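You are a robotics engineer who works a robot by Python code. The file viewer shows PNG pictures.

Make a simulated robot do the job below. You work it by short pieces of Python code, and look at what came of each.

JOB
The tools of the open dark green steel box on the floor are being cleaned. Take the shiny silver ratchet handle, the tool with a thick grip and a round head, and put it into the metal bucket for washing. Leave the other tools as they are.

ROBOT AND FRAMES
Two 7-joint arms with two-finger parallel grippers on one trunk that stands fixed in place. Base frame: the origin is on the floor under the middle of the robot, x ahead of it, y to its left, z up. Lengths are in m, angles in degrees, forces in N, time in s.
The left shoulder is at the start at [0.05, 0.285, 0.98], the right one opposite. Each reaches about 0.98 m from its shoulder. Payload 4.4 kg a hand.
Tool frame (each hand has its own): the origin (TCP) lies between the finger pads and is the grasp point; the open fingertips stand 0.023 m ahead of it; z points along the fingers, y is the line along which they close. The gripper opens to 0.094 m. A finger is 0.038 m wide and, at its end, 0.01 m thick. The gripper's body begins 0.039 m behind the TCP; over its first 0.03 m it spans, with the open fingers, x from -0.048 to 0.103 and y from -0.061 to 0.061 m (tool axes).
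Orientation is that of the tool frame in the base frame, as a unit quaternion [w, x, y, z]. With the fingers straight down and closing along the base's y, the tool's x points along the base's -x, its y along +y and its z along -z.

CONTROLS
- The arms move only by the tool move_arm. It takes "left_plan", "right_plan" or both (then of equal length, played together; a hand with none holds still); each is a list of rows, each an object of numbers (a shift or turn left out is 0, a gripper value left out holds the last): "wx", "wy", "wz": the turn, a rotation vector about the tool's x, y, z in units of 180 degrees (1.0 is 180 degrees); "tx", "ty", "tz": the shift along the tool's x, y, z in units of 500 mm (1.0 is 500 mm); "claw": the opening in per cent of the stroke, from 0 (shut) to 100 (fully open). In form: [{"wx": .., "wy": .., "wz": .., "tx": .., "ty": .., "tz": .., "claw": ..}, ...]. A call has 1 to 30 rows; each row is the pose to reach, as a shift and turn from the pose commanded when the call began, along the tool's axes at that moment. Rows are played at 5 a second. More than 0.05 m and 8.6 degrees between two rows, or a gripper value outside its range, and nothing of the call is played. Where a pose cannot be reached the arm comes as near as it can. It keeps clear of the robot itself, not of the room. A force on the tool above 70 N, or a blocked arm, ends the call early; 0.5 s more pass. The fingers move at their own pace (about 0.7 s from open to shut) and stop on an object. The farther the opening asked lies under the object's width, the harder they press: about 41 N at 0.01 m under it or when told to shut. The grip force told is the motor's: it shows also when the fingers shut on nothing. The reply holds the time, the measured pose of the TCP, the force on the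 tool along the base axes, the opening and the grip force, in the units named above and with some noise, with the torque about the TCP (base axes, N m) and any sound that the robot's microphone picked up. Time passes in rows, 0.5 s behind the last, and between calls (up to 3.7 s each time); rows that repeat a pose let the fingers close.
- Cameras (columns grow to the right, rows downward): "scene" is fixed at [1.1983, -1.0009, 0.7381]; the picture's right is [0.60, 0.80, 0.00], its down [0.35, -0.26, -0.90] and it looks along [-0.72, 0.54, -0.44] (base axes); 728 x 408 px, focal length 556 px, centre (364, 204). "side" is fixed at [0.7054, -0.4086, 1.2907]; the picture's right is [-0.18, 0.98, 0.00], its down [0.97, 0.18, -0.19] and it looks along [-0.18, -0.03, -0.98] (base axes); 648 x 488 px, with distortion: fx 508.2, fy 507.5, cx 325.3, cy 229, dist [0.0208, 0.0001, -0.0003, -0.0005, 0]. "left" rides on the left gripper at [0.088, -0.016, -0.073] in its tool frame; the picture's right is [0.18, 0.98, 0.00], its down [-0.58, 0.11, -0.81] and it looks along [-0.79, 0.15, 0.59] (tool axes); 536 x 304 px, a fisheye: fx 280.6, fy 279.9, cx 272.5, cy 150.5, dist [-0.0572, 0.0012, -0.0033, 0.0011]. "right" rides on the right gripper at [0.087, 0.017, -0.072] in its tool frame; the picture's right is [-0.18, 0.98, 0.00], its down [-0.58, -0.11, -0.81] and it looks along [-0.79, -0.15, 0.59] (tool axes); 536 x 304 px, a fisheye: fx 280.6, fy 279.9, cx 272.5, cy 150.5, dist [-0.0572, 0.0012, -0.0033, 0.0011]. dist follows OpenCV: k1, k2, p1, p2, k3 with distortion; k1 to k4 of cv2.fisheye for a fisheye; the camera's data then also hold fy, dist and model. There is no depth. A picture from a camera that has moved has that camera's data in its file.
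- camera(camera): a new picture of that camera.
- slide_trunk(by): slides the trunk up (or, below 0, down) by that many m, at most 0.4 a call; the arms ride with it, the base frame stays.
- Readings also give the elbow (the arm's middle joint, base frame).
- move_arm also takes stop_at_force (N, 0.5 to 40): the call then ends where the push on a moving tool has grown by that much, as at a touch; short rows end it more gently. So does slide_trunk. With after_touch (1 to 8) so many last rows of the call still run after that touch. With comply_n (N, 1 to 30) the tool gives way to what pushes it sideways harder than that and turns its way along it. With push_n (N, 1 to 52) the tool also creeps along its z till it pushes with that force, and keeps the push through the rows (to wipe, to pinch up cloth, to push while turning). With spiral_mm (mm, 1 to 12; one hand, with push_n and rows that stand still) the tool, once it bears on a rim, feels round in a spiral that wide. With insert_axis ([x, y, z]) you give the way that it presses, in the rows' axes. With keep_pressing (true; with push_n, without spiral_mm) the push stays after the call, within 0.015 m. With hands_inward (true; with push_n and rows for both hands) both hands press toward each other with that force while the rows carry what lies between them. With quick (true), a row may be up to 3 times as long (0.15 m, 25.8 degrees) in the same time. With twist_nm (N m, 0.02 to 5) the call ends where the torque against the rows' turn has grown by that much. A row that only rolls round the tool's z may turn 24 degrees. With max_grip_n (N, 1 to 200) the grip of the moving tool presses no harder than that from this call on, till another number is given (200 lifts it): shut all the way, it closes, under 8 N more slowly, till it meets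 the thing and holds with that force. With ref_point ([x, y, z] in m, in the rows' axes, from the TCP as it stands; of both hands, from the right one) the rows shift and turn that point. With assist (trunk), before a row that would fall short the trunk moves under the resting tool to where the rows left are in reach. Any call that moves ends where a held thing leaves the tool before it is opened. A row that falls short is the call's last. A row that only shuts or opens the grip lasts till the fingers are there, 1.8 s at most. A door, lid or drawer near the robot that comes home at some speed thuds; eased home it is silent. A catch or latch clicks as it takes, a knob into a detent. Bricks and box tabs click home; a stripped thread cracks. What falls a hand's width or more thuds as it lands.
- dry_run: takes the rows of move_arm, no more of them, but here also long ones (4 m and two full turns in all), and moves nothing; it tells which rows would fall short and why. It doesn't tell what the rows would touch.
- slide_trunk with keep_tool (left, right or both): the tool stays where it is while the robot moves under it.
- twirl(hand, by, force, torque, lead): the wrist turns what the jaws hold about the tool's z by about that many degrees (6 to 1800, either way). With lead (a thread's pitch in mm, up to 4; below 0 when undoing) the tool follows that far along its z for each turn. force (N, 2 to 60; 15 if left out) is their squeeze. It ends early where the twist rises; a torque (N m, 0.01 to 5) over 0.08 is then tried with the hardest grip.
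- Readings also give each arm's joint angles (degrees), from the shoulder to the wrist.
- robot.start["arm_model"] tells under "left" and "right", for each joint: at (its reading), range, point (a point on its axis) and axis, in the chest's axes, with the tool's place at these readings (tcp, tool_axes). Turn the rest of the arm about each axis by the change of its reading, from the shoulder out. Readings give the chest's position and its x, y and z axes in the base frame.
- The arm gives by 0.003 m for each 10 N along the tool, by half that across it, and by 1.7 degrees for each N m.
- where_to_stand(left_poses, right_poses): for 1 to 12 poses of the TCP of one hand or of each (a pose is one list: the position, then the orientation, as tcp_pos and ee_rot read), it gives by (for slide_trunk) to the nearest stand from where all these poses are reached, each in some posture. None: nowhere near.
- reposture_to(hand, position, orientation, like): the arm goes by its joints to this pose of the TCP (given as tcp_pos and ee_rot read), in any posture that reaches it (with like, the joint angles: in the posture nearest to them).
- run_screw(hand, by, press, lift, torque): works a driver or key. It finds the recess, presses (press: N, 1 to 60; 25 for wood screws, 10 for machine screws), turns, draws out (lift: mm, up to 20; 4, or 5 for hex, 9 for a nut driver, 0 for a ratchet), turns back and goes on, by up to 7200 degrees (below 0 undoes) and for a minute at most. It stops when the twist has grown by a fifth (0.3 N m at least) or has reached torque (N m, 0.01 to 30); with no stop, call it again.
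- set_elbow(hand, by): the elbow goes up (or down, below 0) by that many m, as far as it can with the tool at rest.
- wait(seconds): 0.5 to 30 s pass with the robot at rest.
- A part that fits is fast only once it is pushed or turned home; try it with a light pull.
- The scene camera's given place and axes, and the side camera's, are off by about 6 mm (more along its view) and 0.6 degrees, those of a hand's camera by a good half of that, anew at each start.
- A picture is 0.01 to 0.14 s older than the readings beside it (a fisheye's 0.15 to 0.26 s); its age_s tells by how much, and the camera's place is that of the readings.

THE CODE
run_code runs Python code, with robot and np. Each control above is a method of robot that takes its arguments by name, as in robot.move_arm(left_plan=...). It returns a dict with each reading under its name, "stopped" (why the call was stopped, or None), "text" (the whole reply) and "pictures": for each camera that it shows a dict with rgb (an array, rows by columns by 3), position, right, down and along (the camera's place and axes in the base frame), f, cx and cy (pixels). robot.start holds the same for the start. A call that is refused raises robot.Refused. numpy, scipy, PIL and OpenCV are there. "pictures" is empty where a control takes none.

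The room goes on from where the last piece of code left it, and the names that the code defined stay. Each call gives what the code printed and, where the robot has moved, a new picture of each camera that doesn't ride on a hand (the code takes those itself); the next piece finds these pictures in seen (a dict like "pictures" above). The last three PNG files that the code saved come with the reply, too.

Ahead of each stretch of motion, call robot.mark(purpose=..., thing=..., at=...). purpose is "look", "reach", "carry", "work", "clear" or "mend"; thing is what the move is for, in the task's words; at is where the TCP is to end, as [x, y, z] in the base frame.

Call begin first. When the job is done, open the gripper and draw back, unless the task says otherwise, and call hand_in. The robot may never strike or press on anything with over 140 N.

Request:
begin()

```text
The code runs in /workdir/runs/start0.
clock: 0.0
left_tcp_pos: [0.5123, -0.0041, 0.546]
left_ee_rot: [0.0, -0.001, 1.0, 0.0]
left_wrist_force: [0.0, 0.1, 0.1]
left_wrist_torque: [0.03, -0.01, 0.02]
left_opening: 0.0944
left_grasp_force: 0.1
left_joint angles: [51.9, 14.5, -80.4, 89.8, 53.4, -88.7, 72.6]
left_elbow: [0.3757, 0.3705, 0.7286]
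right_tcp_pos: [0.3307, -0.3902, 0.4855]
right_ee_rot: [0.0, -0.001, 1.0, 0.0]
right_wrist_force: [0.2, -0.1, -0.1]
right_wrist_torque: [-0.01, 0.0, -0.01]
right_opening: 0.0939
right_grasp_force: 0.1
right_joint angles: [-5.5, 60.9, -34.8, 119.5, 43.1, -74.9, 44.1]
right_elbow: [0.0443, -0.6455, 0.7643]
trunk travel left (down, up): [-0.059, 0.504]
chest position: [-0.0005, -0.0002, 0.9802]
chest axes: [[1.0, 0.0, 0.0], [0.0, 1.0, 0.0], [0.0, 0.0, 1.0]]
at 0 s; pictures: scene, side
```

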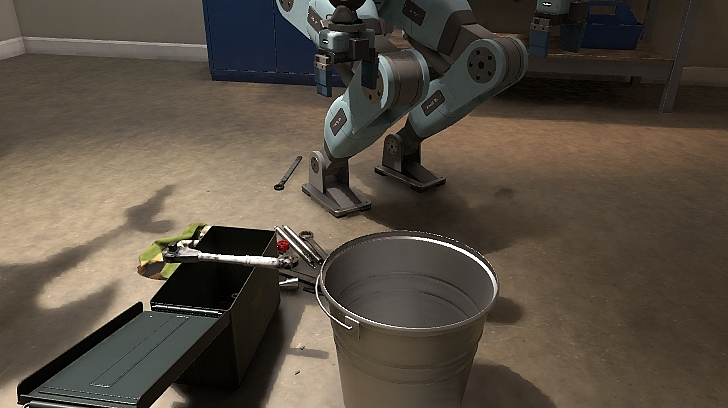

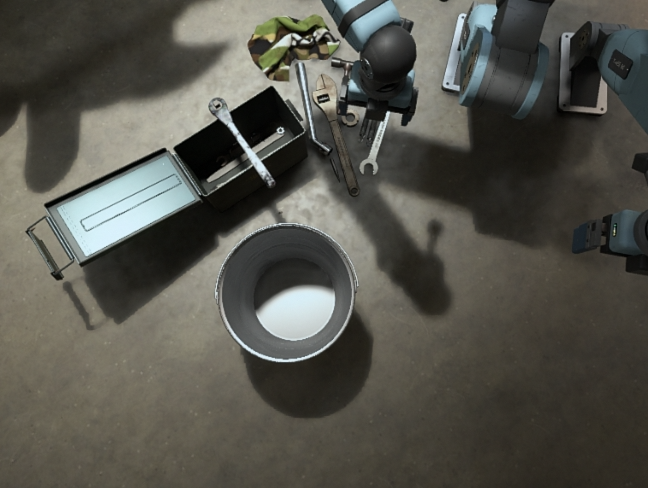

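```python
from PIL import Image
import cv2
print(robot.start.keys())
P=robot.start['pictures']
for k,v in P.items():
    print(k,{a:b for a,b in v.items() if a!='rgb'})
def crop(p,box,s,name):
    im=Image.fromarray(p['rgb'] if isinstance(p,dict) else p).crop(box)
    im=im.resize((im.width*s,im.height*s),Image.BICUBIC); im.save(name)
crop(P['scene'],(130,200,350,330),5,'a.png')
crop(P['side'],(170,50,400,230),5,'b.png')
print(robot.start['arm_model'])
r=robot.camera(camera='right')
Image.fromarray(r['pictures']['right']['rgb']).resize((1072,608)).save('c.png')
print({a:b for a,b in r['pictures']['right'].items() if a!='rgb'})
```

```text
dict_keys(['stopped', 'text', 'clock', 'left_tcp_pos', 'left_ee_rot', 'left_wrist_force', 'left_wrist_torque', 'left_opening', 'left_grasp_force', 'left_joint angles', 'left_elbow', 'right_tcp_pos', 'right_ee_rot', 'right_wrist_force', 'right_wrist_torque', 'right_opening', 'right_grasp_force', 'right_joint angles', 'right_elbow', 'trunk travel left (down, up)', 'chest position', 'chest axes', 'pictures', 'arm_model'])
scene {'position': array([ 1.1983, -1.0009,  0.7381]), 'right': array([0.599 , 0.8007, 0.    ]), 'down': array([ 0.3505, -0.2623, -0.8991]), 'along': array([-0.7199,  0.5386, -0.4378]), 'f': 556.0, 'cx': 364.0, 'cy': 204.0, 'age_s': 0.029}
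right {'position': array([ 0.2419, -0.3736,  0.5579]), 'right': array([ 1.829e-01,  9.831e-01, -4.000e-04]), 'down': array([ 0.5812, -0.1077,  0.8066]), 'along': array([ 0.7929, -0.1477, -0.5912]), 'f': 280.6, 'cx': 272.5, 'cy': 150.5, 'fy': 279.9, 'dist': array([-0.0572,  0.0012, -0.0033,  0.0011]), 'model': 'fisheye', 'age_s': 0.242}
left {'position': array([ 0.4232, -0.0216,  0.6181]), 'right': array([-0.1844,  0.9829, -0.0013]), 'down': array([0.5807, 0.11  , 0.8066]), 'along': array([ 0.793,  0.148, -0.591]), 'f': 280.6, 'cx': 272.5, 'cy': 150.5, 'fy': 279.9, 'dist': array([-0.0572,  0.0012, -0.0033,  0.0011]), 'model': 'fisheye', 'age_s': 0.188}
side {'position': array([ 0.7054, -0.4086,  1.2907]), 'right': array([-0.1822,  0.9833,  0.    ]), 'down': array([ 0.9659,  0.179 , -0.1871]), 'along': array([-0.1839, -0.0341, -0.9823]), 'f': 508.2, 'cx': 325.3, 'cy': 229.0, 'fy': 507.5, 'dist': array([ 0.0208,  0.0001, -0.0003, -0.0005,  0.    ]), 'model': 'radial', 'age_s': 0.034}
{'left': {'at': [51.94, 14.55, -80.43, 89.84, 53.36, -88.66, 72.56], 'range': [[-66.0, 170.0], [-23.0, 147.0], [-147.0, 147.0], [2.0, 144.0], [-164.0, 164.0], [-115.0, 115.0], [-172.0, 172.0]], 'point': [[0.05, 0.2094, 0.0], [0.05, 0.285, 0.0], [0.146, 0.3167, -0.0752], [0.376, 0.3714, -0.2511], [0.4296, 0.2544, -0.266], [0.5111, -0.005, -0.2724], [0.5111, -0.005, -0.3274]], 'axis': [[0.0, -1.0, 0.0], [0.6165, 0.0, 0.7873], [-0.7621, -0.2512, 0.5967], [-0.575, -0.161, -0.8021], [-0.2997, 0.9537, 0.0234], [-0.954, -0.2998, 0.0001], [0.0001, -0.0001, 1.0]], 'slides': [False, False, False, False, False, False, False], 'tcp': [0.5111, -0.005, -0.4344], 'tool_axes': [[-1.0, -0.0001, 0.0001], [-0.0001, 1.0, 0.0001], [-0.0001, 0.0001, -1.0]]}, 'right': {'at': [-5.46, 60.88, -34.78, 119.54, 43.09, -74.9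, 44.07], 'range': [[-66.0, 170.0], [-23.0, 147.0], [-147.0, 147.0], [2.0, 144.0], [-164.0, 164.0], [-115.0, 115.0], [-172.0, 172.0]], 'point': [[0.05, -0.2094, 0.0], [0.05, -0.285, 0.0], [0.0442, -0.3951, -0.061], [0.046, -0.6464, -0.2149], [0.1414, -0.5728, -0.2624], [0.3299, -0.3899, -0.3333], [0.3299, -0.39, -0.3883]], 'axis': [[0.0, -1.0, 0.0], [-0.9955, 0.0, 0.0952], [-0.0463, -0.8736, -0.4844], [0.6361, -0.3997, 0.66], [0.6929, 0.6722, -0.2607], [0.6964, -0.7176, 0.0006], [0.0002, -0.0007, -1.0]], 'slides': [False, False, False, False, False, False, False], 'tcp': [0.3299, -0.39, -0.4953], 'tool_axes': [[-1.0, -0.0013, -0.0002], [-0.0013, 1.0, -0.0007], [0.0002, -0.0007, -1.0]]}}
{'position': array([ 0.2419, -0.3736,  0.5579]), 'right': array([ 1.829e-01,  9.831e-01, -4.000e-04]), 'down': array([ 0.5812, -0.1077,  0.8066]), 'along': array([ 0.7929, -0.1477, -0.5912]), 'f': 280.6, 'cx': 272.5, 'cy': 150.5, 'fy': 279.9, 'dist': array([-0.0572,  0.0012, -0.0033,  0.0011]), 'model': 'fisheye', 'age_s': 0.242}
at 0 s; pictures: a.png, b.png, c.png
```

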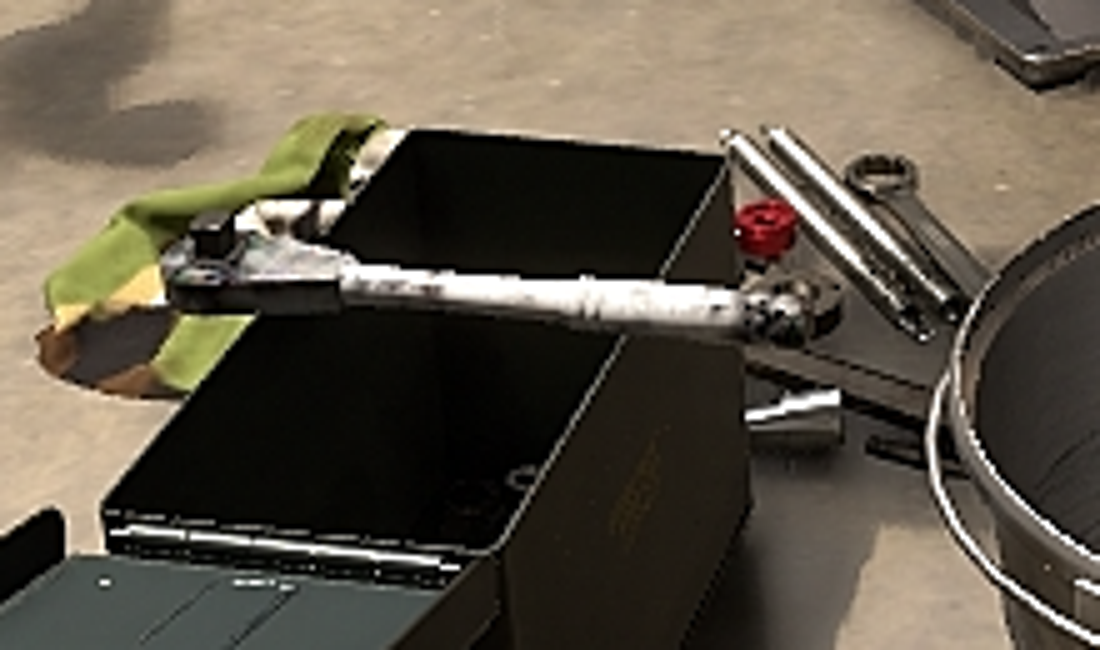

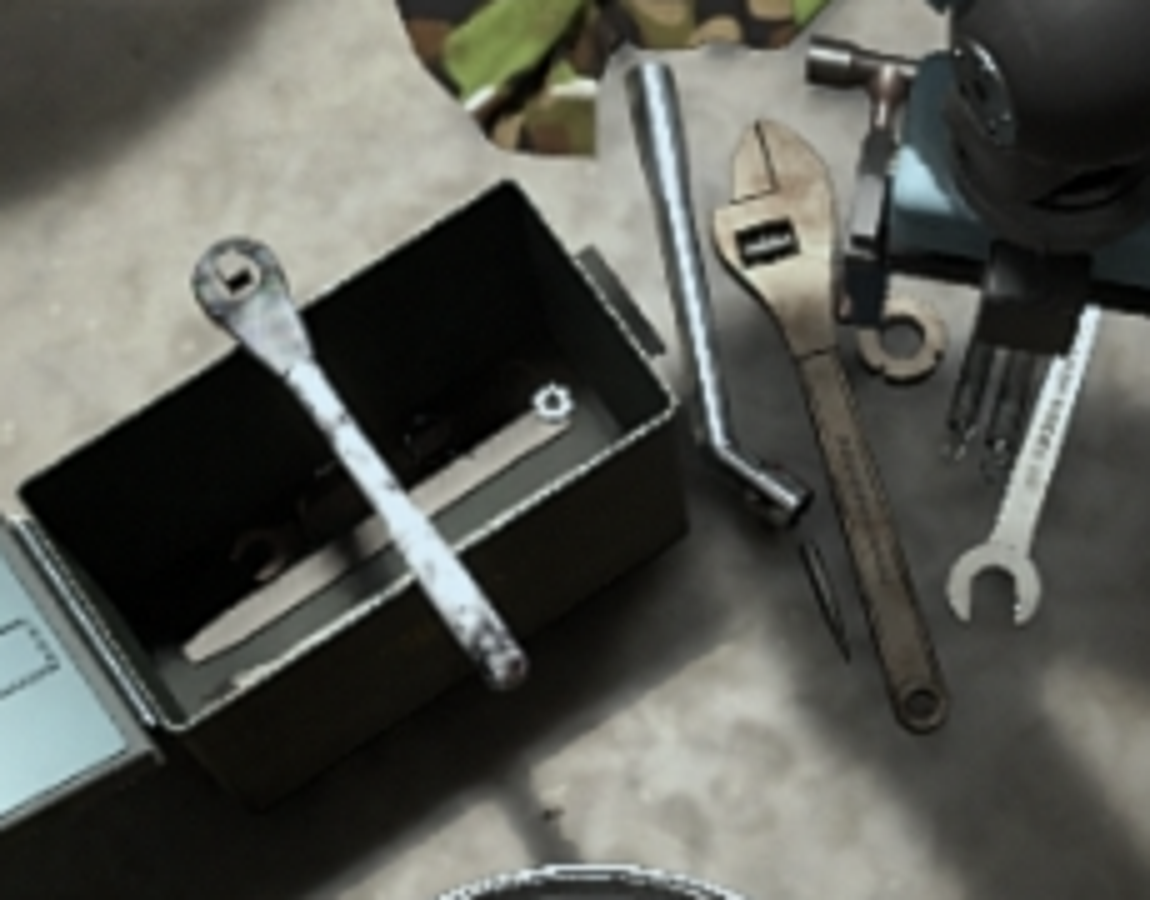

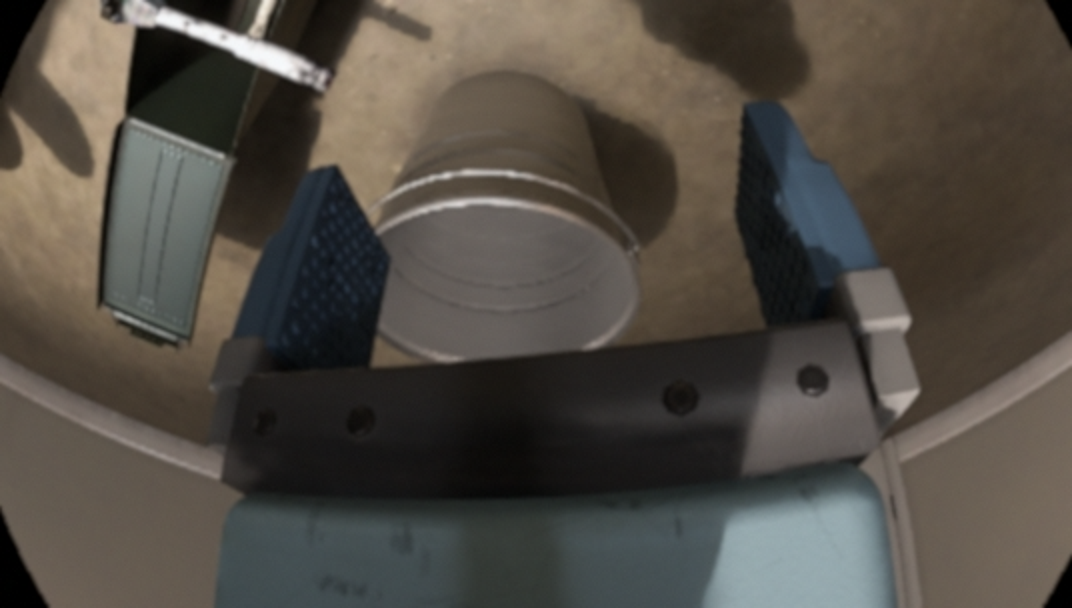

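```python
from scipy.spatial.transform import Rotation as Rot, Slerp
from scipy.optimize import least_squares
R0=r['pictures']['right']
def K(c): return np.array([[c['f'],0,c['cx']],[0,c.get('fy',c['f']),c['cy']],[0,0,1.]])
def ray(c,u,v):
    p=np.array([[[u,v]]],float)
    if c.get('model')=='fisheye': n=cv2.fisheye.undistortPoints(p,K(c),np.array(c['dist'],float))[0,0]
    elif 'dist' in c: n=cv2.undistortPoints(p,K(c),np.array(c['dist'],float))[0,0]
    else: n=np.array([(u-c['cx'])/c['f'],(v-c['cy'])/c['f']])
    d=n[0]*c['right']+n[1]*c['down']+c['along']
    return np.array(c['position']),d/np.linalg.norm(d)
def proj(c,X):
    X=np.atleast_2d(np.array(X,float))-c['position']
    Q=np.stack([X@c['right'],X@c['down'],X@c['along']],1)
    z=np.zeros(3)
    if c.get('model')=='fisheye': return cv2.fisheye.projectPoints(Q[None],z,z,K(c),np.array(c['dist'],float))[0].reshape(-1,2)
    return cv2.projectPoints(Q,z,z,K(c),np.array(c.get('dist',np.zeros(5)),float))[0].reshape(-1,2)
def tri(obs):
    A=np.zeros((3,3));b=np.zeros(3);rs=[ray(c,u,v) for c,u,v in obs]
    for o,d in rs:
        M=np.eye(3)-np.outer(d,d);A+=M;b+=M@o
    X=np.linalg.solve(A,b)
    return X.round(4),[round(float(np.linalg.norm(np.cross(X-o,d))),4) for o,d in rs]
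def onz(c,u,v,z):
    o,d=ray(c,u,v);return (o+d*(z-o[2])/d[2]).round(4)
SC,SI=P['scene'],P['side']
a=lambda x,y:(SC,130+(x+.5)/5-.5,200+(y+.5)/5-.5)
b=lambda x,y:(SI,170+(x+.5)/5-.5,50+(y+.5)/5-.5)
c=lambda x,y:(R0,(x+.5)/2-.5,(y+.5)/2-.5)
print('drive top',tri([a(214,218),b(232,268)]))
print('butt',tri([a(805,318),b(512,682)]),tri([a(805,318),b(512,682),c(328,82)]))
print('neck',tri([a(345,275),b(300,372)]),tri([a(345,275),b(300,372),c(163,15)]))
print('rim far L',tri([a(408,128),b(508,178)]))
print('rim far R',tri([a(728,157),b(677,402)]))
print('rim near R',tri([a(495,552),b(180,730)]),tri([a(495,552),b(180,730),c(233,155)]))
print('rim near L',tri([a(102,508),b(18,490)]),tri([a(102,508),b(18,490),c(126,116)]))
crop(SC,(295,215,515,408),5,'a.png')
crop(SI,(200,205,380,380),5,'b.png')
crop(R0,(30,0,200,100),6,'c.png')
```

```text
drive top (array([ 0.2625, -0.7442,  0.2154]), [0.0036, 0.0036])
butt (array([ 0.4227, -0.5846,  0.1923]), [0.0036, 0.0036]) (array([ 0.4195, -0.5833,  0.188 ]), [0.0044, 0.0044, 0.0023])
neck (array([ 0.2974, -0.7094,  0.1948]), [0.0042, 0.0042]) (array([ 0.2952, -0.7066,  0.1885]), [0.0082, 0.0026, 0.0075])
rim far L (array([ 0.1819, -0.6371,  0.1847]), [0.004, 0.004])
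rim far R (array([ 0.2749, -0.5379,  0.1796]), [0.0027, 0.0027])
rim near R (array([ 0.4688, -0.7293,  0.1791]), [0.0036, 0.0036]) (array([ 0.4671, -0.7274,  0.1744]), [0.006, 0.0029, 0.0046])
rim near L (array([ 0.373 , -0.8263,  0.1831]), [0.0037, 0.0037]) (array([ 0.3716, -0.8249,  0.1783]), [0.0067, 0.002, 0.0054])
at 0 s; pictures: a.png, b.png, c.png
```

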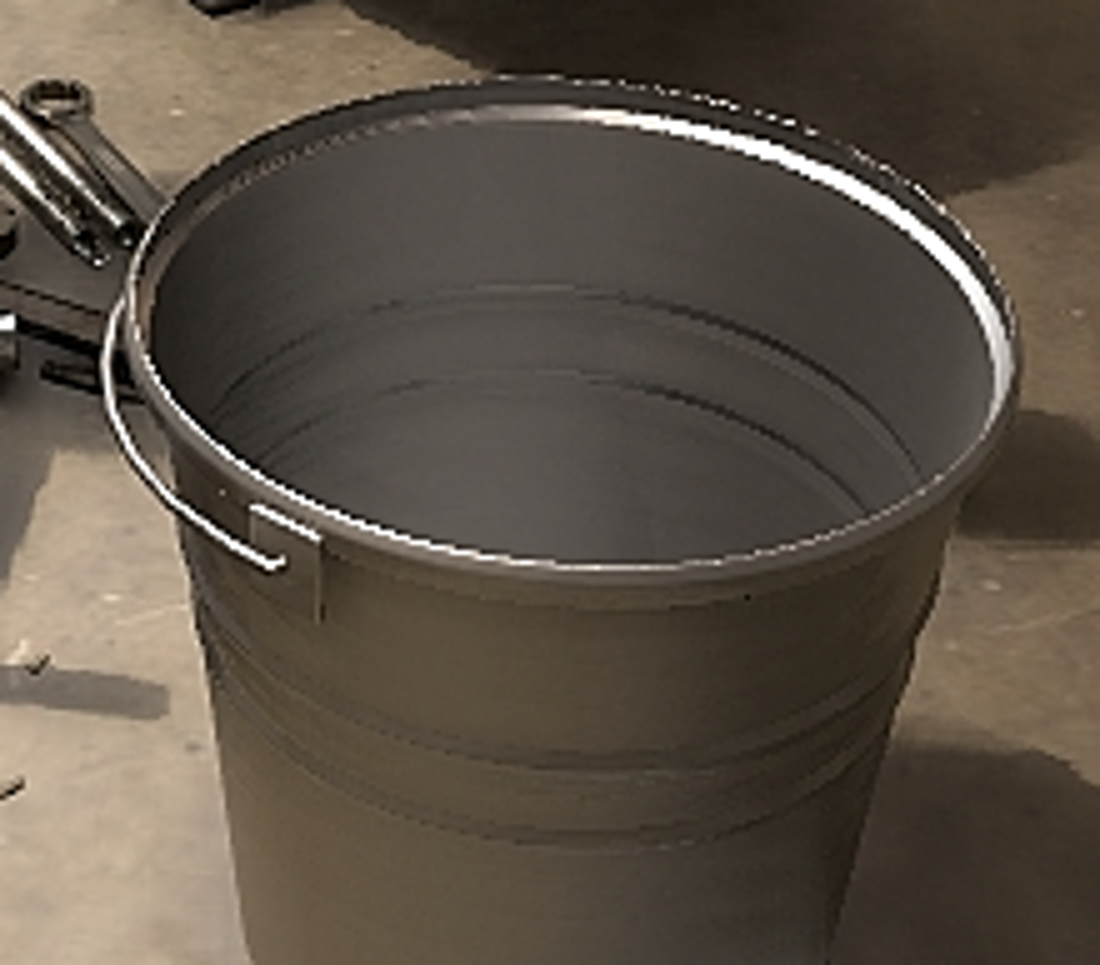

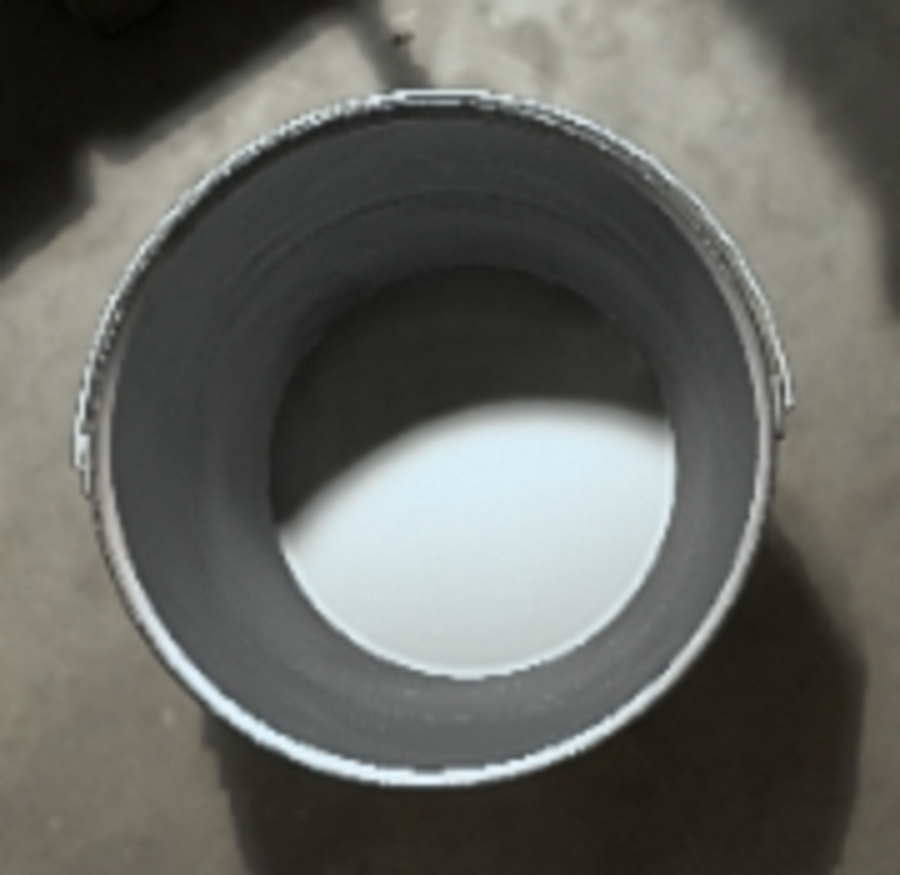

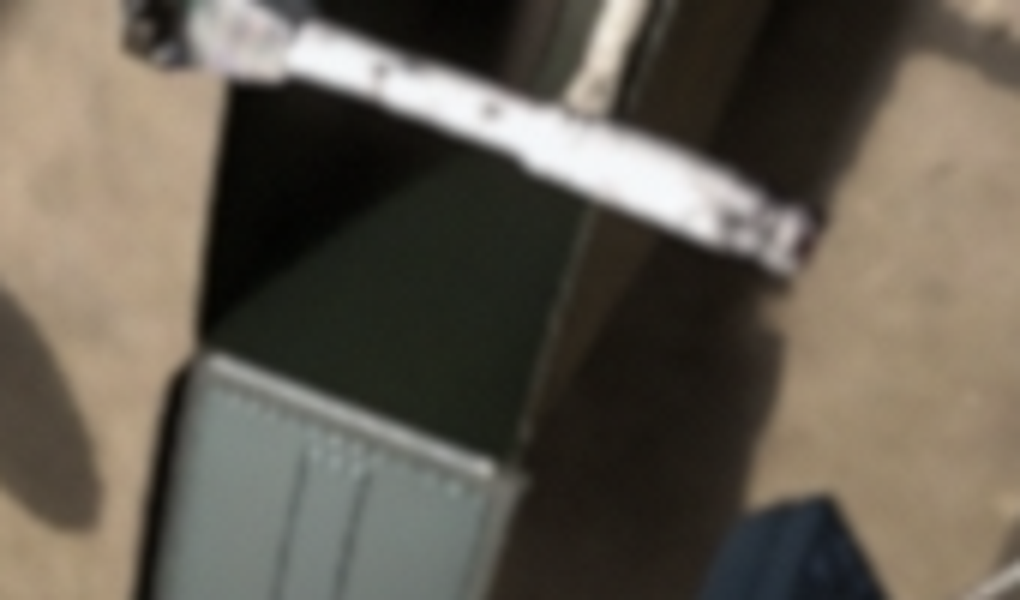

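```python
a2=lambda x,y:(SC,295+(x+.5)/5-.5,215+(y+.5)/5-.5)
b2=lambda x,y:(SI,200+(x+.5)/5-.5,205+(y+.5)/5-.5)
rim=[a2(*p) for p in [(600,113),(800,160),(940,245),(1005,370),(950,475),(800,545),(600,572),(400,540),(220,450),(143,320),(220,195),(400,125)]]+\
    [b2(*p) for p in [(103,440),(125,570),(200,690),(320,762),(440,778),(600,730),(720,610),(766,460),(740,310),(135,305)]]+\
    [c(*p) for p in [(480,202),(560,214),(615,246),(635,290),(410,212),(600,340),(440,357)]]
def res(p,obs): return [np.linalg.norm(onz_(cc,u,v,p[2])[:2]-p[:2])-p[3] for cc,u,v in obs]
def onz_(c,u,v,z):
    o,d=ray(c,u,v);return (o+d*(z-o[2])/d[2])
s=least_squares(res,[.65,-.5,.27,.13],args=(rim,));print(s.x,s.fun.round(4))
s2=least_squares(res,[.65,-.5,.27,.13],args=(rim[:22],));print(s2.x,s2.fun.round(4))
bot=[b2(*p) for p in [(270,470),(470,265),(676,470),(470,678),(330,615),(620,612),(330,325),(615,322)]]
for z in (0,.01,.02):
    t=least_squares(lambda p:res(np.array([p[0],p[1],z,p[2]]),bot),[.65,-.5,.1]);print(z,t.x,t.fun.round(4))
# ratchet outline
for n,p in dict(headc=(238,283),tip=(217,242),butt=(516,685),neck=(300,372),gripstart=(400,515),hl=(197,305),hr=(280,260),sl=(340,457),sr=(369,438),gl=(440,612),gr=(478,587),rimA=(270,328),rimB=(435,568)).items():
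    print(n,onz(*b(*p),.19))
```

```text
[ 0.64918477 -0.49945109  0.24813493  0.13276947] [-0.0013 -0.0039 -0.0029 -0.     -0.0011 -0.0055 -0.0057 -0.0058 -0.0019
  0.0042  0.0043  0.      0.0023  0.004   0.007   0.0072  0.0065  0.0056
  0.0046  0.003   0.001   0.0009 -0.0033 -0.002   0.     -0.0002  0.0007
 -0.0078 -0.0098]
[ 0.65162512 -0.50053976  0.2509388   0.1328604 ] [-0.0039 -0.0066 -0.0052 -0.0015 -0.0017 -0.0053 -0.0048 -0.0047 -0.001
  0.0044  0.0034 -0.0019  0.0001  0.0011  0.0039  0.0043  0.0041  0.0043
  0.0045  0.0041  0.0029 -0.0003]
0 [ 0.65241034 -0.49786587  0.10261792] [-0.0002  0.0002 -0.0006  0.0011 -0.0011  0.0003  0.0006 -0.0003]
0.01 [ 0.65282089 -0.49717426  0.10182286] [-0.0002  0.0002 -0.0006  0.0011 -0.0011  0.0003  0.0006 -0.0003]
0.02 [ 0.65323144 -0.49648265  0.1010278 ] [-0.0002  0.0002 -0.0006  0.0011 -0.0011  0.0003  0.0005 -0.0002]
headc [ 0.261  -0.7444  0.19  ]
tip [ 0.2431 -0.7583  0.19  ]
butt [ 0.4256 -0.58    0.19  ]
neck [ 0.2982 -0.707   0.19  ]
gripstart [ 0.357  -0.6477  0.19  ]
hl [ 0.275  -0.7605  0.19  ]
hr [ 0.2464 -0.7278  0.19  ]
sl [ 0.3349 -0.6803  0.19  ]
sr [ 0.3236 -0.6693  0.19  ]
gl [ 0.3985 -0.6205  0.19  ]
gr [ 0.3839 -0.6061  0.19  ]
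rimA [ 0.2798 -0.7251  0.19  ]
rimB [ 0.3787 -0.627   0.19  ]
at 0 s; pictures: none, as the robot has not moved
```

```python
def avg(cam,n=6):
    L=[robot.camera(camera=cam)['pictures'][cam] for _ in range(n)]
    p=dict(L[-1]);p['rgb']=np.mean([l['rgb'] for l in L],0).round().astype(np.uint8);return p
def gam(p,g=.6): return (255*(p['rgb']/255.)**g).astype(np.uint8)
def qR(q): return Rot.from_quat([q[1],q[2],q[3],q[0]])
def Rq(R): q=R.as_quat();return [q[3],q[0],q[1],q[2]]
def overlay(p,box,s,name,lines=(),g=1):
    im=Image.fromarray(gam(p,g)).crop(box);im=np.array(im.resize((im.width*s,im.height*s),Image.BICUBIC))
    for L in lines:
        uv=(proj(p,L)+.5-np.array(box[:2]))*s-.5
        cv2.polylines(im,[uv.round().astype(np.int32)],False,(255,0,0),1)
        if len(uv)<3:
            for q in uv: cv2.circle(im,tuple(int(x) for x in q.round()),3,(0,255,0),1)
    Image.fromarray(im).save(name)
def rect(p,R,z): return p+R.apply([[-.048,-.061,z],[.103,-.061,z],[.103,.061,z],[-.048,.061,z],[-.048,-.061,z]])
st=robot.start
pr,Rr=np.array(st['right_tcp_pos']),qR(st['right_ee_rot']);pl,Rl=np.array(st['left_tcp_pos']),qR(st['left_ee_rot'])
overlay(SC,(280,0,420,110),7,'a.png',[rect(pr,Rr,-.039),[pr,pr+[0,0,.162]]],.6)
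overlay(SI,(310,0,440,140),7,'b.png',[rect(pr,Rr,-.069),[pr,pr+[0,0,.162]]],.6)
overlay(SI,(548,130,648,290),6,'c.png',[rect(pl,Rl,-.039),[pl,pl+[0,0,.039]]],.6)
AM=st['arm_model']['right']
def fk(q,zc):
    R=Rot.identity();t=np.zeros(3);pts=[]
    for i in range(7):
        p0=np.array(AM['point'][i]);ax=np.array(AM['axis'][i]);ax=ax/np.linalg.norm(ax)
        pts.append(R.apply(p0)+t+[0,0,zc])
        Ri=Rot.from_rotvec(ax*np.radians(q[i]-AM['at'][i]))
        t=t+R.apply(p0-Ri.apply(p0));R=R*Ri
    return R.apply(AM['tcp'])+t+[0,0,zc],R*Rot.from_matrix(np.array(AM['tool_axes']).T),np.array(pts)
for e in (2,10,15,20,25,30,40):
    q=list(AM['at']);q[3]=e;p,R,pts=fk(q,.98);print(e,np.linalg.norm(pts[5]-pts[1]))
```

```text
2 0.8205971634416666
10 0.8203873234017597
15 0.8182268542065991
20 0.8145097785270544
25 0.8092431849016672
30 0.8024371172390898
40 0.7842613945838056
at 0 s; pictures: a.png, b.png, c.png
```

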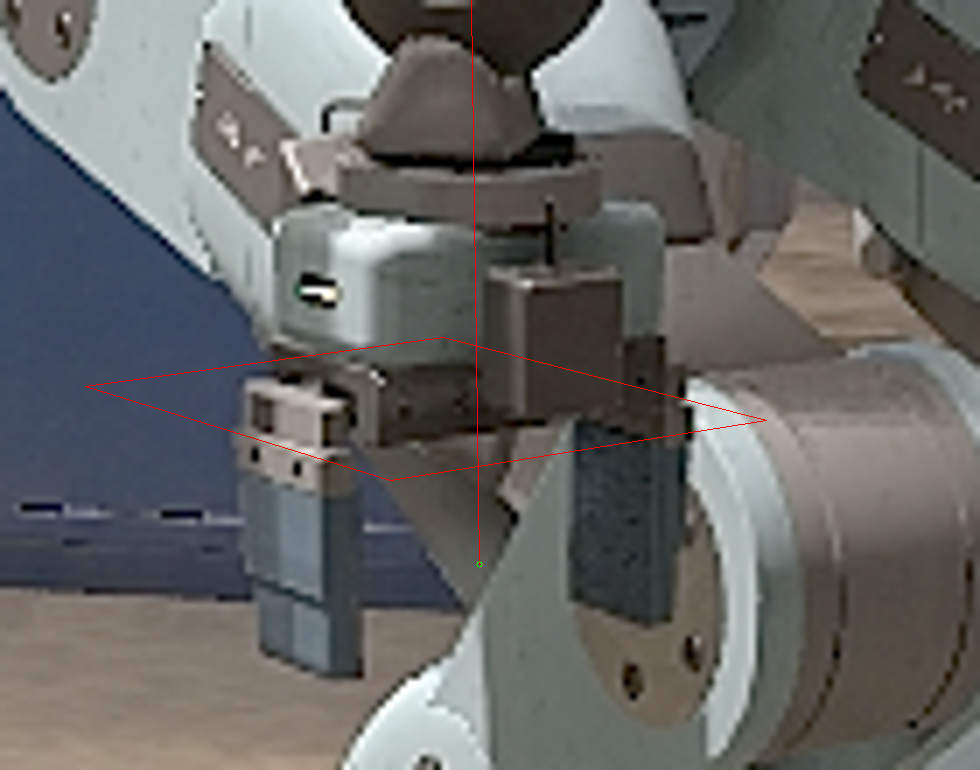

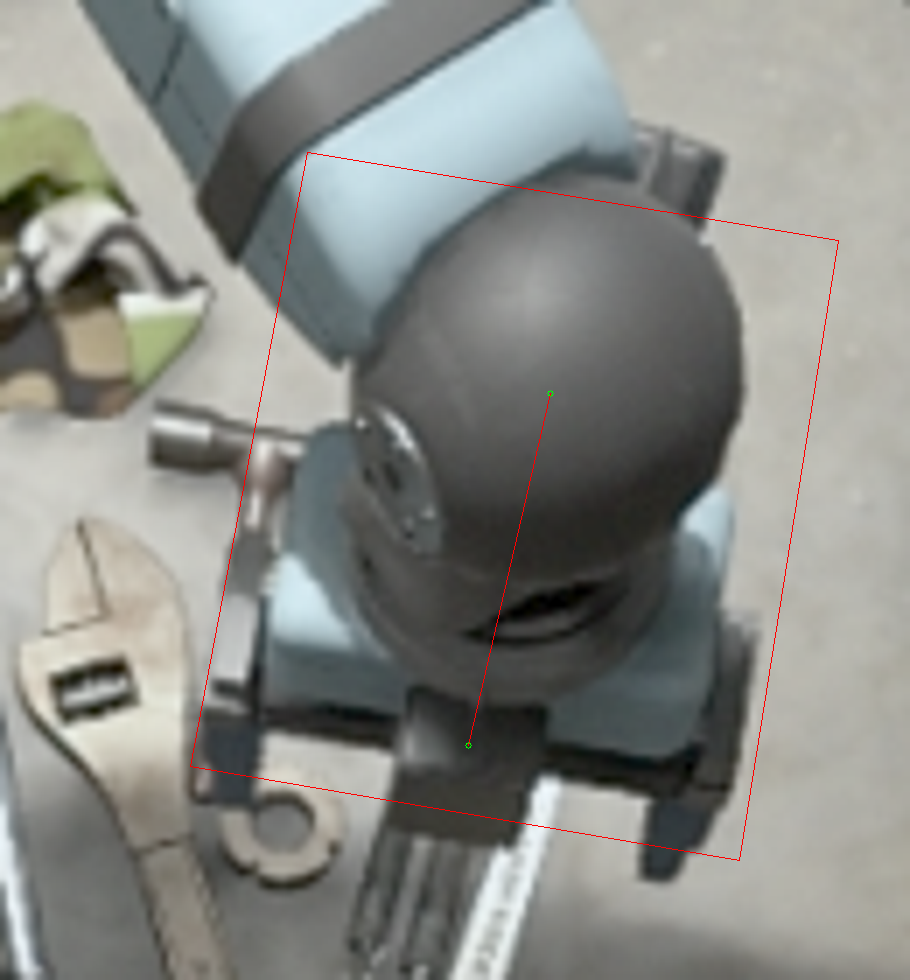

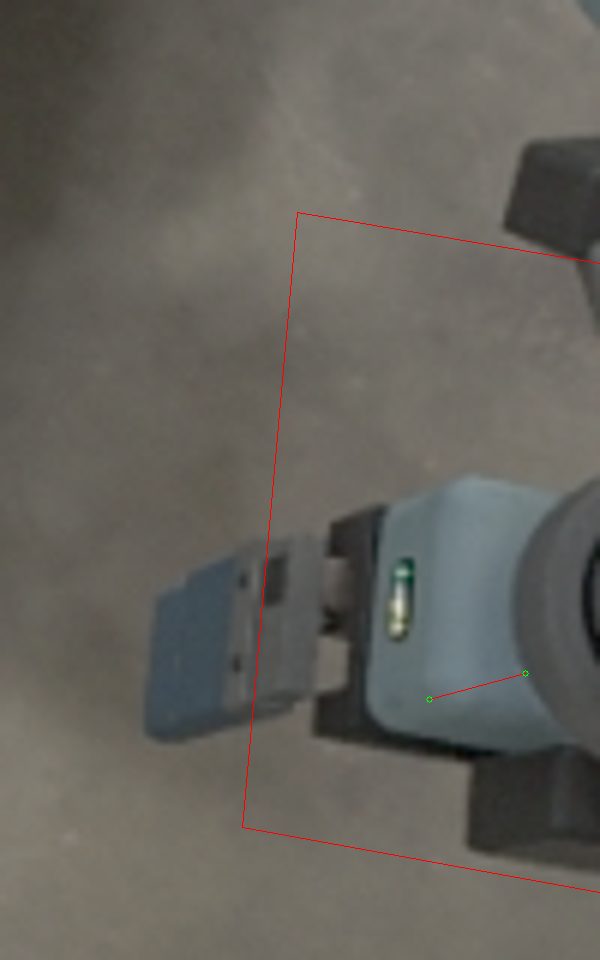

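```python
a3=lambda x,y:(SC,280+(x+.5)/7-.5,(y+.5)/7-.5)
b3=lambda x,y:(SI,310+(x+.5)/7-.5,(y+.5)/7-.5)
b4=lambda x,y:(SI,548+(x+.5)/6-.5,130+(y+.5)/6-.5)
known=[(pr+[0,0,.162],b3(548,372)),(pr+[.018,-.052,-.023],b3(228,803)),(pr+[.018,.052,-.023],b3(660,880)),
       (pl+[0,-.057,-.023],b4(150,664)),(pr+[0,-.057,-.023],a3(295,664)),(pr+[0,.047,-.023],a3(607,612))]
pts={'fl':[a(408,128),b(508,178)],'fr':[a(728,157),b(677,402)],'nr':[a(495,552),b(180,730),c(233,155)],'nl':[a(102,508),b(18,490),c(126,116)],
     'butt':[a(805,318),b(514,684),c(329,82)],'neck':[a(345,280),b(300,372),c(160,16)],'drive':[a(214,218),b(232,268)]}
cams=[SC,SI,R0];sig=[(.006,.6),(.006,.6),(.003,.35)]
def adj(cm,d):
    o=dict(cm);R=Rot.from_rotvec(d[3:]);o['position']=cm['position']+d[:3]
    for k in('right','down','along'):o[k]=R.apply(cm[k])
    return o
names=list(pts)
def f(x):
    C={id(cm):adj(cm,x[6*i:6*i+6]) for i,cm in enumerate(cams)};n=6*len(cams);e=[]
    for i in range(len(cams)): e+=list(x[6*i:6*i+3]/sig[i][0])+list(np.degrees(x[6*i+3:6*i+6])/sig[i][1])
    for X,(cm,u,v) in known: e+=list((proj(C[id(cm)],X)[0]-[u,v])/1.)
    for j,k in enumerate(names):
        for cm,u,v in pts[k]: e+=list((proj(C[id(cm)],x[n+3*j:n+3*j+3])[0]-[u,v])/.7)
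    e+=list(np.array(res(x[-4:],[(C[id(cm)],u,v) for cm,u,v in rim]))/.003)
    return e
x0=np.concatenate([np.zeros(18)]+[tri(pts[k])[0] for k in names]+[s.x])
sol=least_squares(f,x0,x_scale=.01);x=sol.x
print(sol.cost,x[:18].reshape(3,6).round(4))
W={k:x[18+3*j:21+3*j] for j,k in enumerate(names)}
for k in W:print(k,W[k].round(4))
print('rim',x[-4:].round(4))
SCa,SIa,R0a=[adj(cm,x[6*i:6*i+6]) for i,cm in enumerate(cams)]
t=least_squares(lambda p:res(np.array([p[0],p[1],.008,p[2]]),[(SIa,u,v) for _,u,v in bot]),[.65,-.5,.1]);print('bottom',t.x)
for n,p in dict(headc=(238,283),tip=(217,242),butt=(516,685),neck=(300,372),gripstart=(400,515),rimA=(270,328),rimB=(435,568)).items():
    print(n,onz(SIa,*b(*p)[1:],W['neck'][2]-(.01 if n[:3]=='rim' else 0)))
SC1=avg('scene');SI1=avg('side')
crop(SC1,(155,232,305,280),9,'a.png');crop(SI1,(195,88,295,198),9,'b.png')
```

```text
16.355441940559192 [[ 0.0054 -0.0026 -0.0063  0.0151 -0.0059  0.0018]
 [ 0.0027  0.0024 -0.0053 -0.0009  0.0023  0.0015]
 [-0.0012  0.003   0.0038  0.0007 -0.0064 -0.0006]]
fl [ 0.1828 -0.6342  0.1765]
fr [ 0.277  -0.5344  0.1736]
nr [ 0.4716 -0.726   0.1713]
nl [ 0.3754 -0.824   0.1738]
butt [ 0.4237 -0.5809  0.185 ]
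neck [ 0.2978 -0.7066  0.1831]
drive [ 0.2631 -0.7418  0.2058]
rim [ 0.6556 -0.4971  0.2476  0.1324]
bottom [ 0.65285283 -0.49577257  0.10158733]
headc [ 0.2605 -0.7445  0.1831]
tip [ 0.2425 -0.7585  0.1831]
butt [ 0.4254 -0.5794  0.1831]
neck [ 0.2978 -0.7069  0.1831]
gripstart [ 0.3567 -0.6474  0.1831]
rimA [ 0.2755 -0.728   0.1731]
rimB [ 0.3754 -0.6285  0.1731]
at 0 s; pictures: a.png, b.png
```

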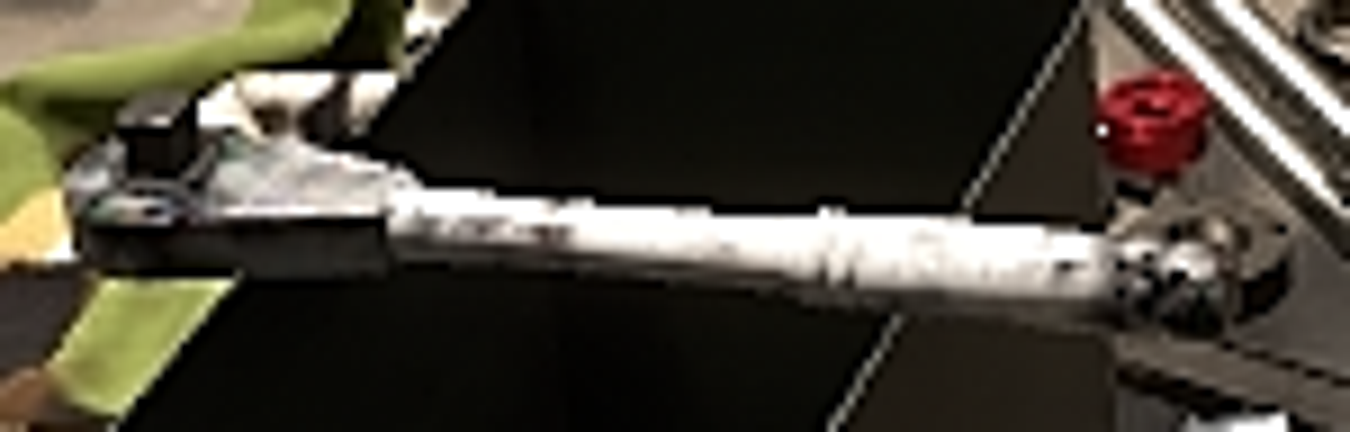

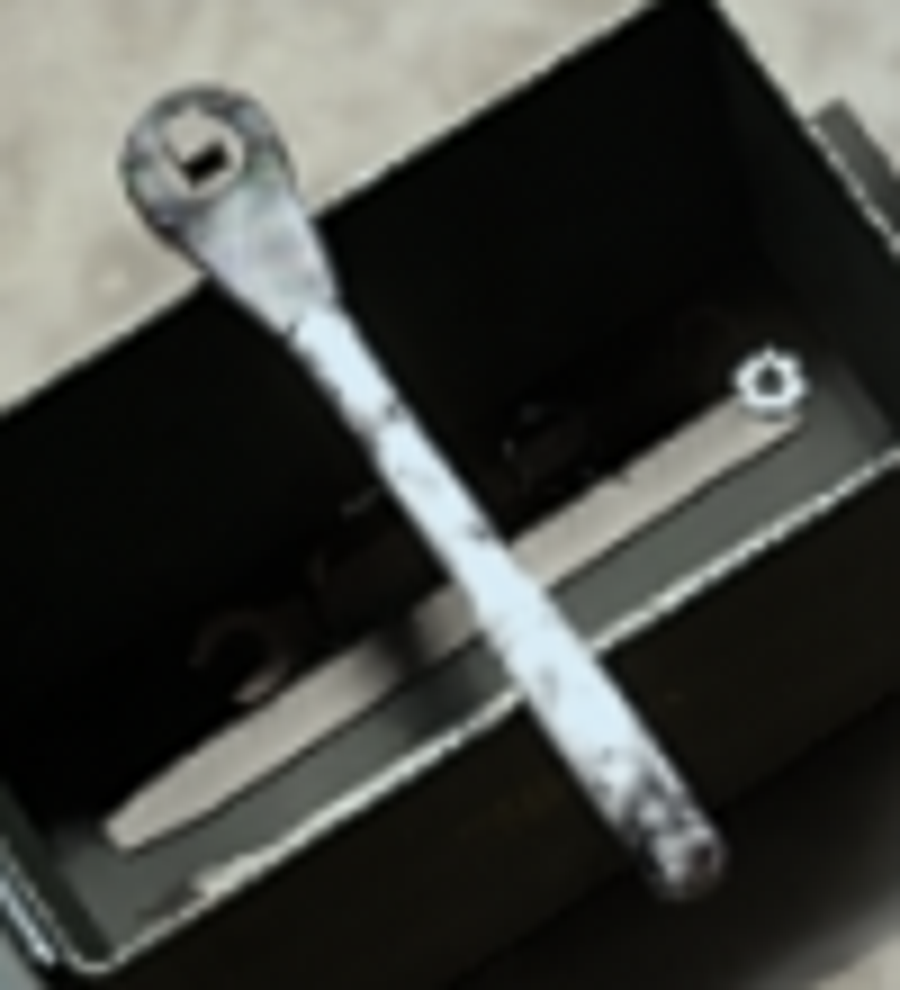

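```python
from scipy.optimize import minimize
TIP=np.array([.2425,-.7590,.1832]);BUT=np.array([.4254,-.5794,.1845]);D=(BUT-TIP)/np.linalg.norm(BUT-TIP)
BC=np.array([.654,-.4965]);BH=.253
def boxpts(lo,hi,n=3):
    return np.array(np.meshgrid(*[np.linspace(l,h,n) for l,h in zip(lo,hi)])).reshape(3,-1).T
def hand(op):
    h=op/2
    L=[boxpts([-.019,h,-.039],[.019,h+.014,0]),boxpts([-.019,-h-.014,-.039],[.019,-h,0]),boxpts([-.019,h,0],[.019,h+.01,.023]),boxpts([-.019,-h-.01,0],[.019,-h,.023]),
       boxpts([-.029,-.052,-.095],[.029,.052,-.039],4),boxpts([-.048,-.018,-.085],[-.029,.018,-.039]),boxpts([.065,-.003,-.10],[.105,.038,-.055])]
    t=np.linspace(0,2*np.pi,16,endpoint=False)
    for z in(-.105,-.125,-.145,-.162,-.18):L.append(np.c_[.041*np.cos(t),.041*np.sin(t),t*0+z])
    return np.vstack(L)
def dbucket(X,inside):
    rr=np.linalg.norm(X[:,:2]-BC,axis=1);z=X[:,2]
    if inside: dr=(.1015+(.128-.1015)*np.clip(z,0,BH)/BH)-rr
    else: dr=rr-np.where(z>.2,.147,.106+.027*z/BH)
    dz=z-BH
    return np.where(dz>0,np.hypot(np.maximum(dr,0),dz),dr)
def grasp(s,th,rho):
    z=np.array([0,0,-1.]);xx=-D;z=z-xx*(z@xx);z/=np.linalg.norm(z);y=np.cross(z,xx)
    R=Rot.from_matrix(np.c_[xx,y,z])
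    R=Rot.from_rotvec(-D*np.radians(rho))*R*Rot.from_rotvec([0,np.radians(th),0])
    return TIP+D*s,R
SH=np.array([.05,-.285,.9215])
N=np.array([-D[1],D[0],0]);U=np.cross(D,N)
t=np.linspace(0,2*np.pi,16,endpoint=False)
RAT=np.vstack([TIP+D*.022+np.outer(np.cos(t),D)*.022+np.outer(np.sin(t),N)*.022+U*h for h in(-.01,.01)]+[[TIP+D*.016+U*.026]]+[TIP+D*ss+np.outer(np.cos(t),U)*.0105+np.outer(np.sin(t),N)*.0105 for ss in(.16,.253)])
for s_ in(.19,.205,.215):
  for th in(30,40,50):
    out=[]
    for rho in(0,20,40):
        p,R=grasp(s_,th,rho);H=p+R.apply(hand(.05))
        out.append((rho,round(dbucket(H,False).min(),3),round(np.linalg.norm(p+R.apply([0,0,-.162])-SH),3)))
    p,R=grasp(s_,th,0);loc=R.inv().apply(RAT-p);Hd=hand(.04)
    R_=Rot.from_euler('z',160,degrees=True)*Rr
    def ev(x):
        Rx=Rot.from_rotvec(x[3:6])*R_;H=x[:3]+Rx.apply(Hd);Q=x[:3]+Rx.apply(loc)
        return np.r_[dbucket(H,True)-.014,dbucket(Q,True)-.003,.812-np.linalg.norm(x[:3]+Rx.apply([0,0,-.162])-SH),x[6]-Q[:32,2].min()]
    o=minimize(lambda x:x[6],[.6,-.48,.22,0,0,0,.1],constraints={'type':'ineq','fun':ev},method='SLSQP')
    Rx=Rot.from_rotvec(o.x[3:6])*R_
    print(s_,th,[tuple(map(float,k)) for k in out],'| lowest head',o.x[6].round(3),o.x[:3].round(3),'z',Rx.apply([0,0,1]).round(2),'x',Rx.apply([1,0,0]).round(2),'rat',(Rx*R.inv()).apply(-D).round(2))
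```

```text
0.19 30 [(0.0, 0.067, 0.765), (20.0, 0.08, 0.743), (40.0, 0.089, 0.741)] | lowest head 0.039 [ 0.681 -0.433  0.213] z [ 0.65  0.22 -0.72] x [-0.46 -0.64 -0.62] rat [-0.07 -0.44 -0.89]
0.19 40 [(0.0, 0.043, 0.78), (20.0, 0.058, 0.761), (40.0, 0.073, 0.759)] | lowest head 0.058 [ 0.589 -0.474  0.203] z [-0.11  0.04 -0.99] x [ 0.94 -0.33 -0.11] rat [ 0.65 -0.23 -0.73]
0.19 50 [(0.0, 0.018, 0.799), (20.0, 0.031, 0.783), (40.0, 0.045, 0.781)] | lowest head 0.037 [ 0.595 -0.475  0.192] z [-0.02  0.01 -1.  ] x [ 0.94 -0.34 -0.02] rat [ 0.59 -0.21 -0.78]
0.205 30 [(0.0, 0.054, 0.767), (20.0, 0.067, 0.745), (40.0, 0.076, 0.742)] | lowest head 0.066 [ 0.579 -0.47   0.215] z [-0.22  0.08 -0.97] x [ 0.92 -0.33 -0.23] rat [ 0.68 -0.24 -0.69]
0.205 40 [(0.0, 0.032, 0.782), (20.0, 0.047, 0.764), (40.0, 0.063, 0.761)] | lowest head 0.047 [ 0.587 -0.473  0.207] z [-0.14  0.05 -0.99] x [ 0.93 -0.33 -0.15] rat [ 0.62 -0.22 -0.75]
0.205 50 [(0.0, 0.008, 0.801), (20.0, 0.022, 0.786), (40.0, 0.036, 0.784)] | lowest head 0.025 [ 0.593 -0.474  0.195] z [-0.05  0.02 -1.  ] x [ 0.94 -0.34 -0.05] rat [ 0.57 -0.2  -0.8 ]
0.215 30 [(0.0, 0.046, 0.768), (20.0, 0.058, 0.746), (40.0, 0.068, 0.744)] | lowest head 0.059 [ 0.579 -0.469  0.215] z [-0.22  0.08 -0.97] x [ 0.91 -0.33 -0.23] rat [ 0.68 -0.25 -0.69]
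0.215 40 [(0.0, 0.026, 0.784), (20.0, 0.04, 0.765), (40.0, 0.056, 0.763)] | lowest head 0.036 [ 0.578 -0.47   0.215] z [-0.22  0.08 -0.97] x [ 0.92 -0.32 -0.23] rat [ 0.56 -0.2  -0.8 ]
0.215 50 [(0.0, 0.005, 0.803), (20.0, 0.015, 0.787), (40.0, 0.031, 0.786)] | lowest head 0.017 [ 0.592 -0.474  0.197] z [-0.07  0.03 -1.  ] x [ 0.94 -0.34 -0.07] rat [ 0.55 -0.2  -0.81]
at 0 s; pictures: none, as the robot has not moved
```

```python
from scipy.interpolate import BPoly
def row(p0,R0_,p,R,claw=None):
    t=R0_.inv().apply(p-p0)/.5;w=(R0_.inv()*R).as_rotvec()/np.pi
    d=dict(tx=t[0],ty=t[1],tz=t[2],wx=w[0],wy=w[1],wz=w[2]);d={k:float(v) for k,v in d.items()}
    if claw is not None:d['claw']=float(claw)
    return d
def bez(pts): return BPoly(np.array(pts,float)[:,None,:],[0,1])
def sm(u): u=np.clip(u,0,1);return u*u*(3-2*u)
def rl(Ra,Rb,u): return Ra*Rot.from_rotvec((Ra.inv()*Rb).as_rotvec()*u)
def pose(r): return np.array(r['right_tcp_pos']),qR(r['right_ee_rot'])
for th,rho in((45,35),(45,40),(48,40),(50,40),(50,45)):
    p,R=grasp(.225,th,rho);H=p+R.apply(hand(.06));loc=R.inv().apply(RAT-p)
    o=minimize(lambda x:x[6],[.6,-.48,.22,0,0,0,.1],constraints={'type':'ineq','fun':ev},method='SLSQP');Rx=Rot.from_rotvec(o.x[3:6])*R_
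    print(th,rho,dbucket(H,False).min().round(3),np.linalg.norm(p+R.apply([0,0,-.162])-SH).round(3),o.x[6].round(3),o.x[:3].round(3),Rx.apply([0,0,1]).round(2))
pg,Rg=grasp(.225,48,42)
AP=N*np.sin(np.radians(42))+U*np.cos(np.radians(42))
ppre=pg+AP*.06+D*.025
pp,Rp=np.array([.595,-.475,.2]),R_
print(pg,ppre,np.degrees((Rr.inv()*Rg).magnitude()),np.degrees((Rp.inv()*Rg).magnitude()))
print(robot.where_to_stand(right_poses=[list(map(float,list(pg)+Rq(Rg))),list(map(float,list(pp)+Rq(Rp)))])['text'])
p0=pr-[0,0,.059]
print(robot.dry_run(right_plan=[row(p0,Rr,ppre,Rg),row(p0,Rr,pg,Rg),row(p0,Rr,pg+[0,0,.12],Rg),row(p0,Rr,np.array([.48,-.52,.48]),rl(Rg,Rp,.5)),row(p0,Rr,pp+[0,0,.28],Rp),row(p0,Rr,pp,Rp)])['text'])
```

```text
45 35 0.033 0.775 0.019 [ 0.588 -0.473  0.205] [-0.13  0.04 -0.99]
45 40 0.037 0.775 0.019 [ 0.588 -0.473  0.205] [-0.12  0.05 -0.99]
48 40 0.03 0.783 0.013 [ 0.59  -0.473  0.201] [-0.09  0.04 -0.99]
50 40 0.025 0.787 0.009 [ 0.591 -0.474  0.198] [-0.07  0.03 -1.  ]
50 45 0.03 0.789 0.009 [ 0.592 -0.474  0.198] [-0.07  0.03 -1.  ]
[ 0.40303866 -0.60135788  0.18434106] [ 0.3925861  -0.55535484  0.22905539] 64.44550132955234 141.37894761397456
by: None
every row is in reach
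at 0 s; pictures: scene, side
```

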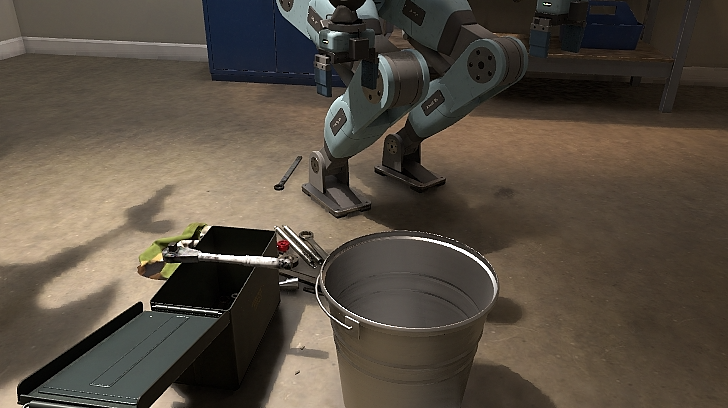

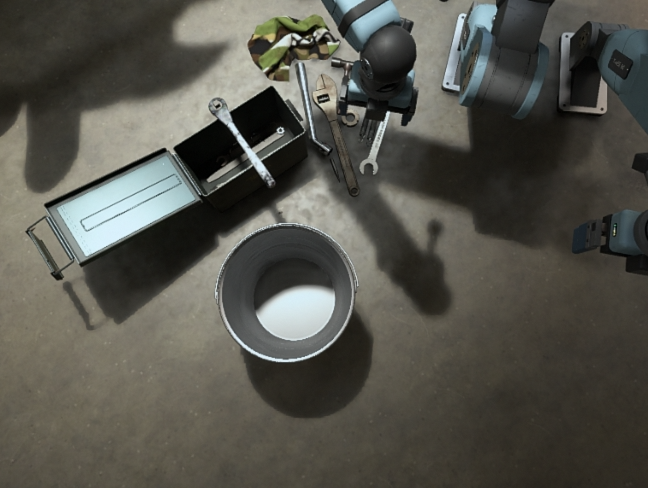

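```python
def wts(p,R): return robot.where_to_stand(right_poses=[list(map(float,list(p)+Rq(R)))])['text']
print('grasp',wts(pg,Rg))
for z in(.26,.23,.21,.2): print(z,wts([.595,-.475,z],Rp))
for z in(.2,.19,.18,.17,.15,.13):
    print(z,robot.dry_run(right_plan=[row(p0,Rr,ppre,Rg),row(p0,Rr,pg,Rg),row(p0,Rr,pg+[0,0,.12],Rg),row(p0,Rr,np.array([.48,-.52,.48]),rl(Rg,Rp,.5)),row(p0,Rr,pp+[0,0,.28],Rp),row(p0,Rr,np.array([.595,-.475,z]),Rp)])['text'])
```

```text
grasp by: None
0.26 by: None
0.23 by: None
0.21 by: None
0.2 by: None
0.2 every row is in reach
0.19 every row is in reach
0.18 every row is in reach
0.17 right hand would fall short: row 6 (row 6: joint 7 at its end (1 is at the shoulder); short by 0.006 m and 0.0 degrees; the last pose is in reach with the trunk moved by -0.05 m; with assist the robot looks for a place from which the rows are in reach)
0.15 right hand would fall short: row 6 (row 6: joint 7 at its end (1 is at the shoulder); short by 0.027 m and 0.0 degrees; the last pose is in reach with the trunk moved by -0.05 m; with assist the robot looks for a place from which the rows are in reach)
0.13 right hand would fall short: row 6 (row 6: joint 7 at its end (1 is at the shoulder); short by 0.048 m and 0.0 degrees; the last pose is in reach with the trunk moved by -0.05 m; with assist the robot looks for a place from which the rows are in reach)
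at 0 s; pictures: scene, side
```

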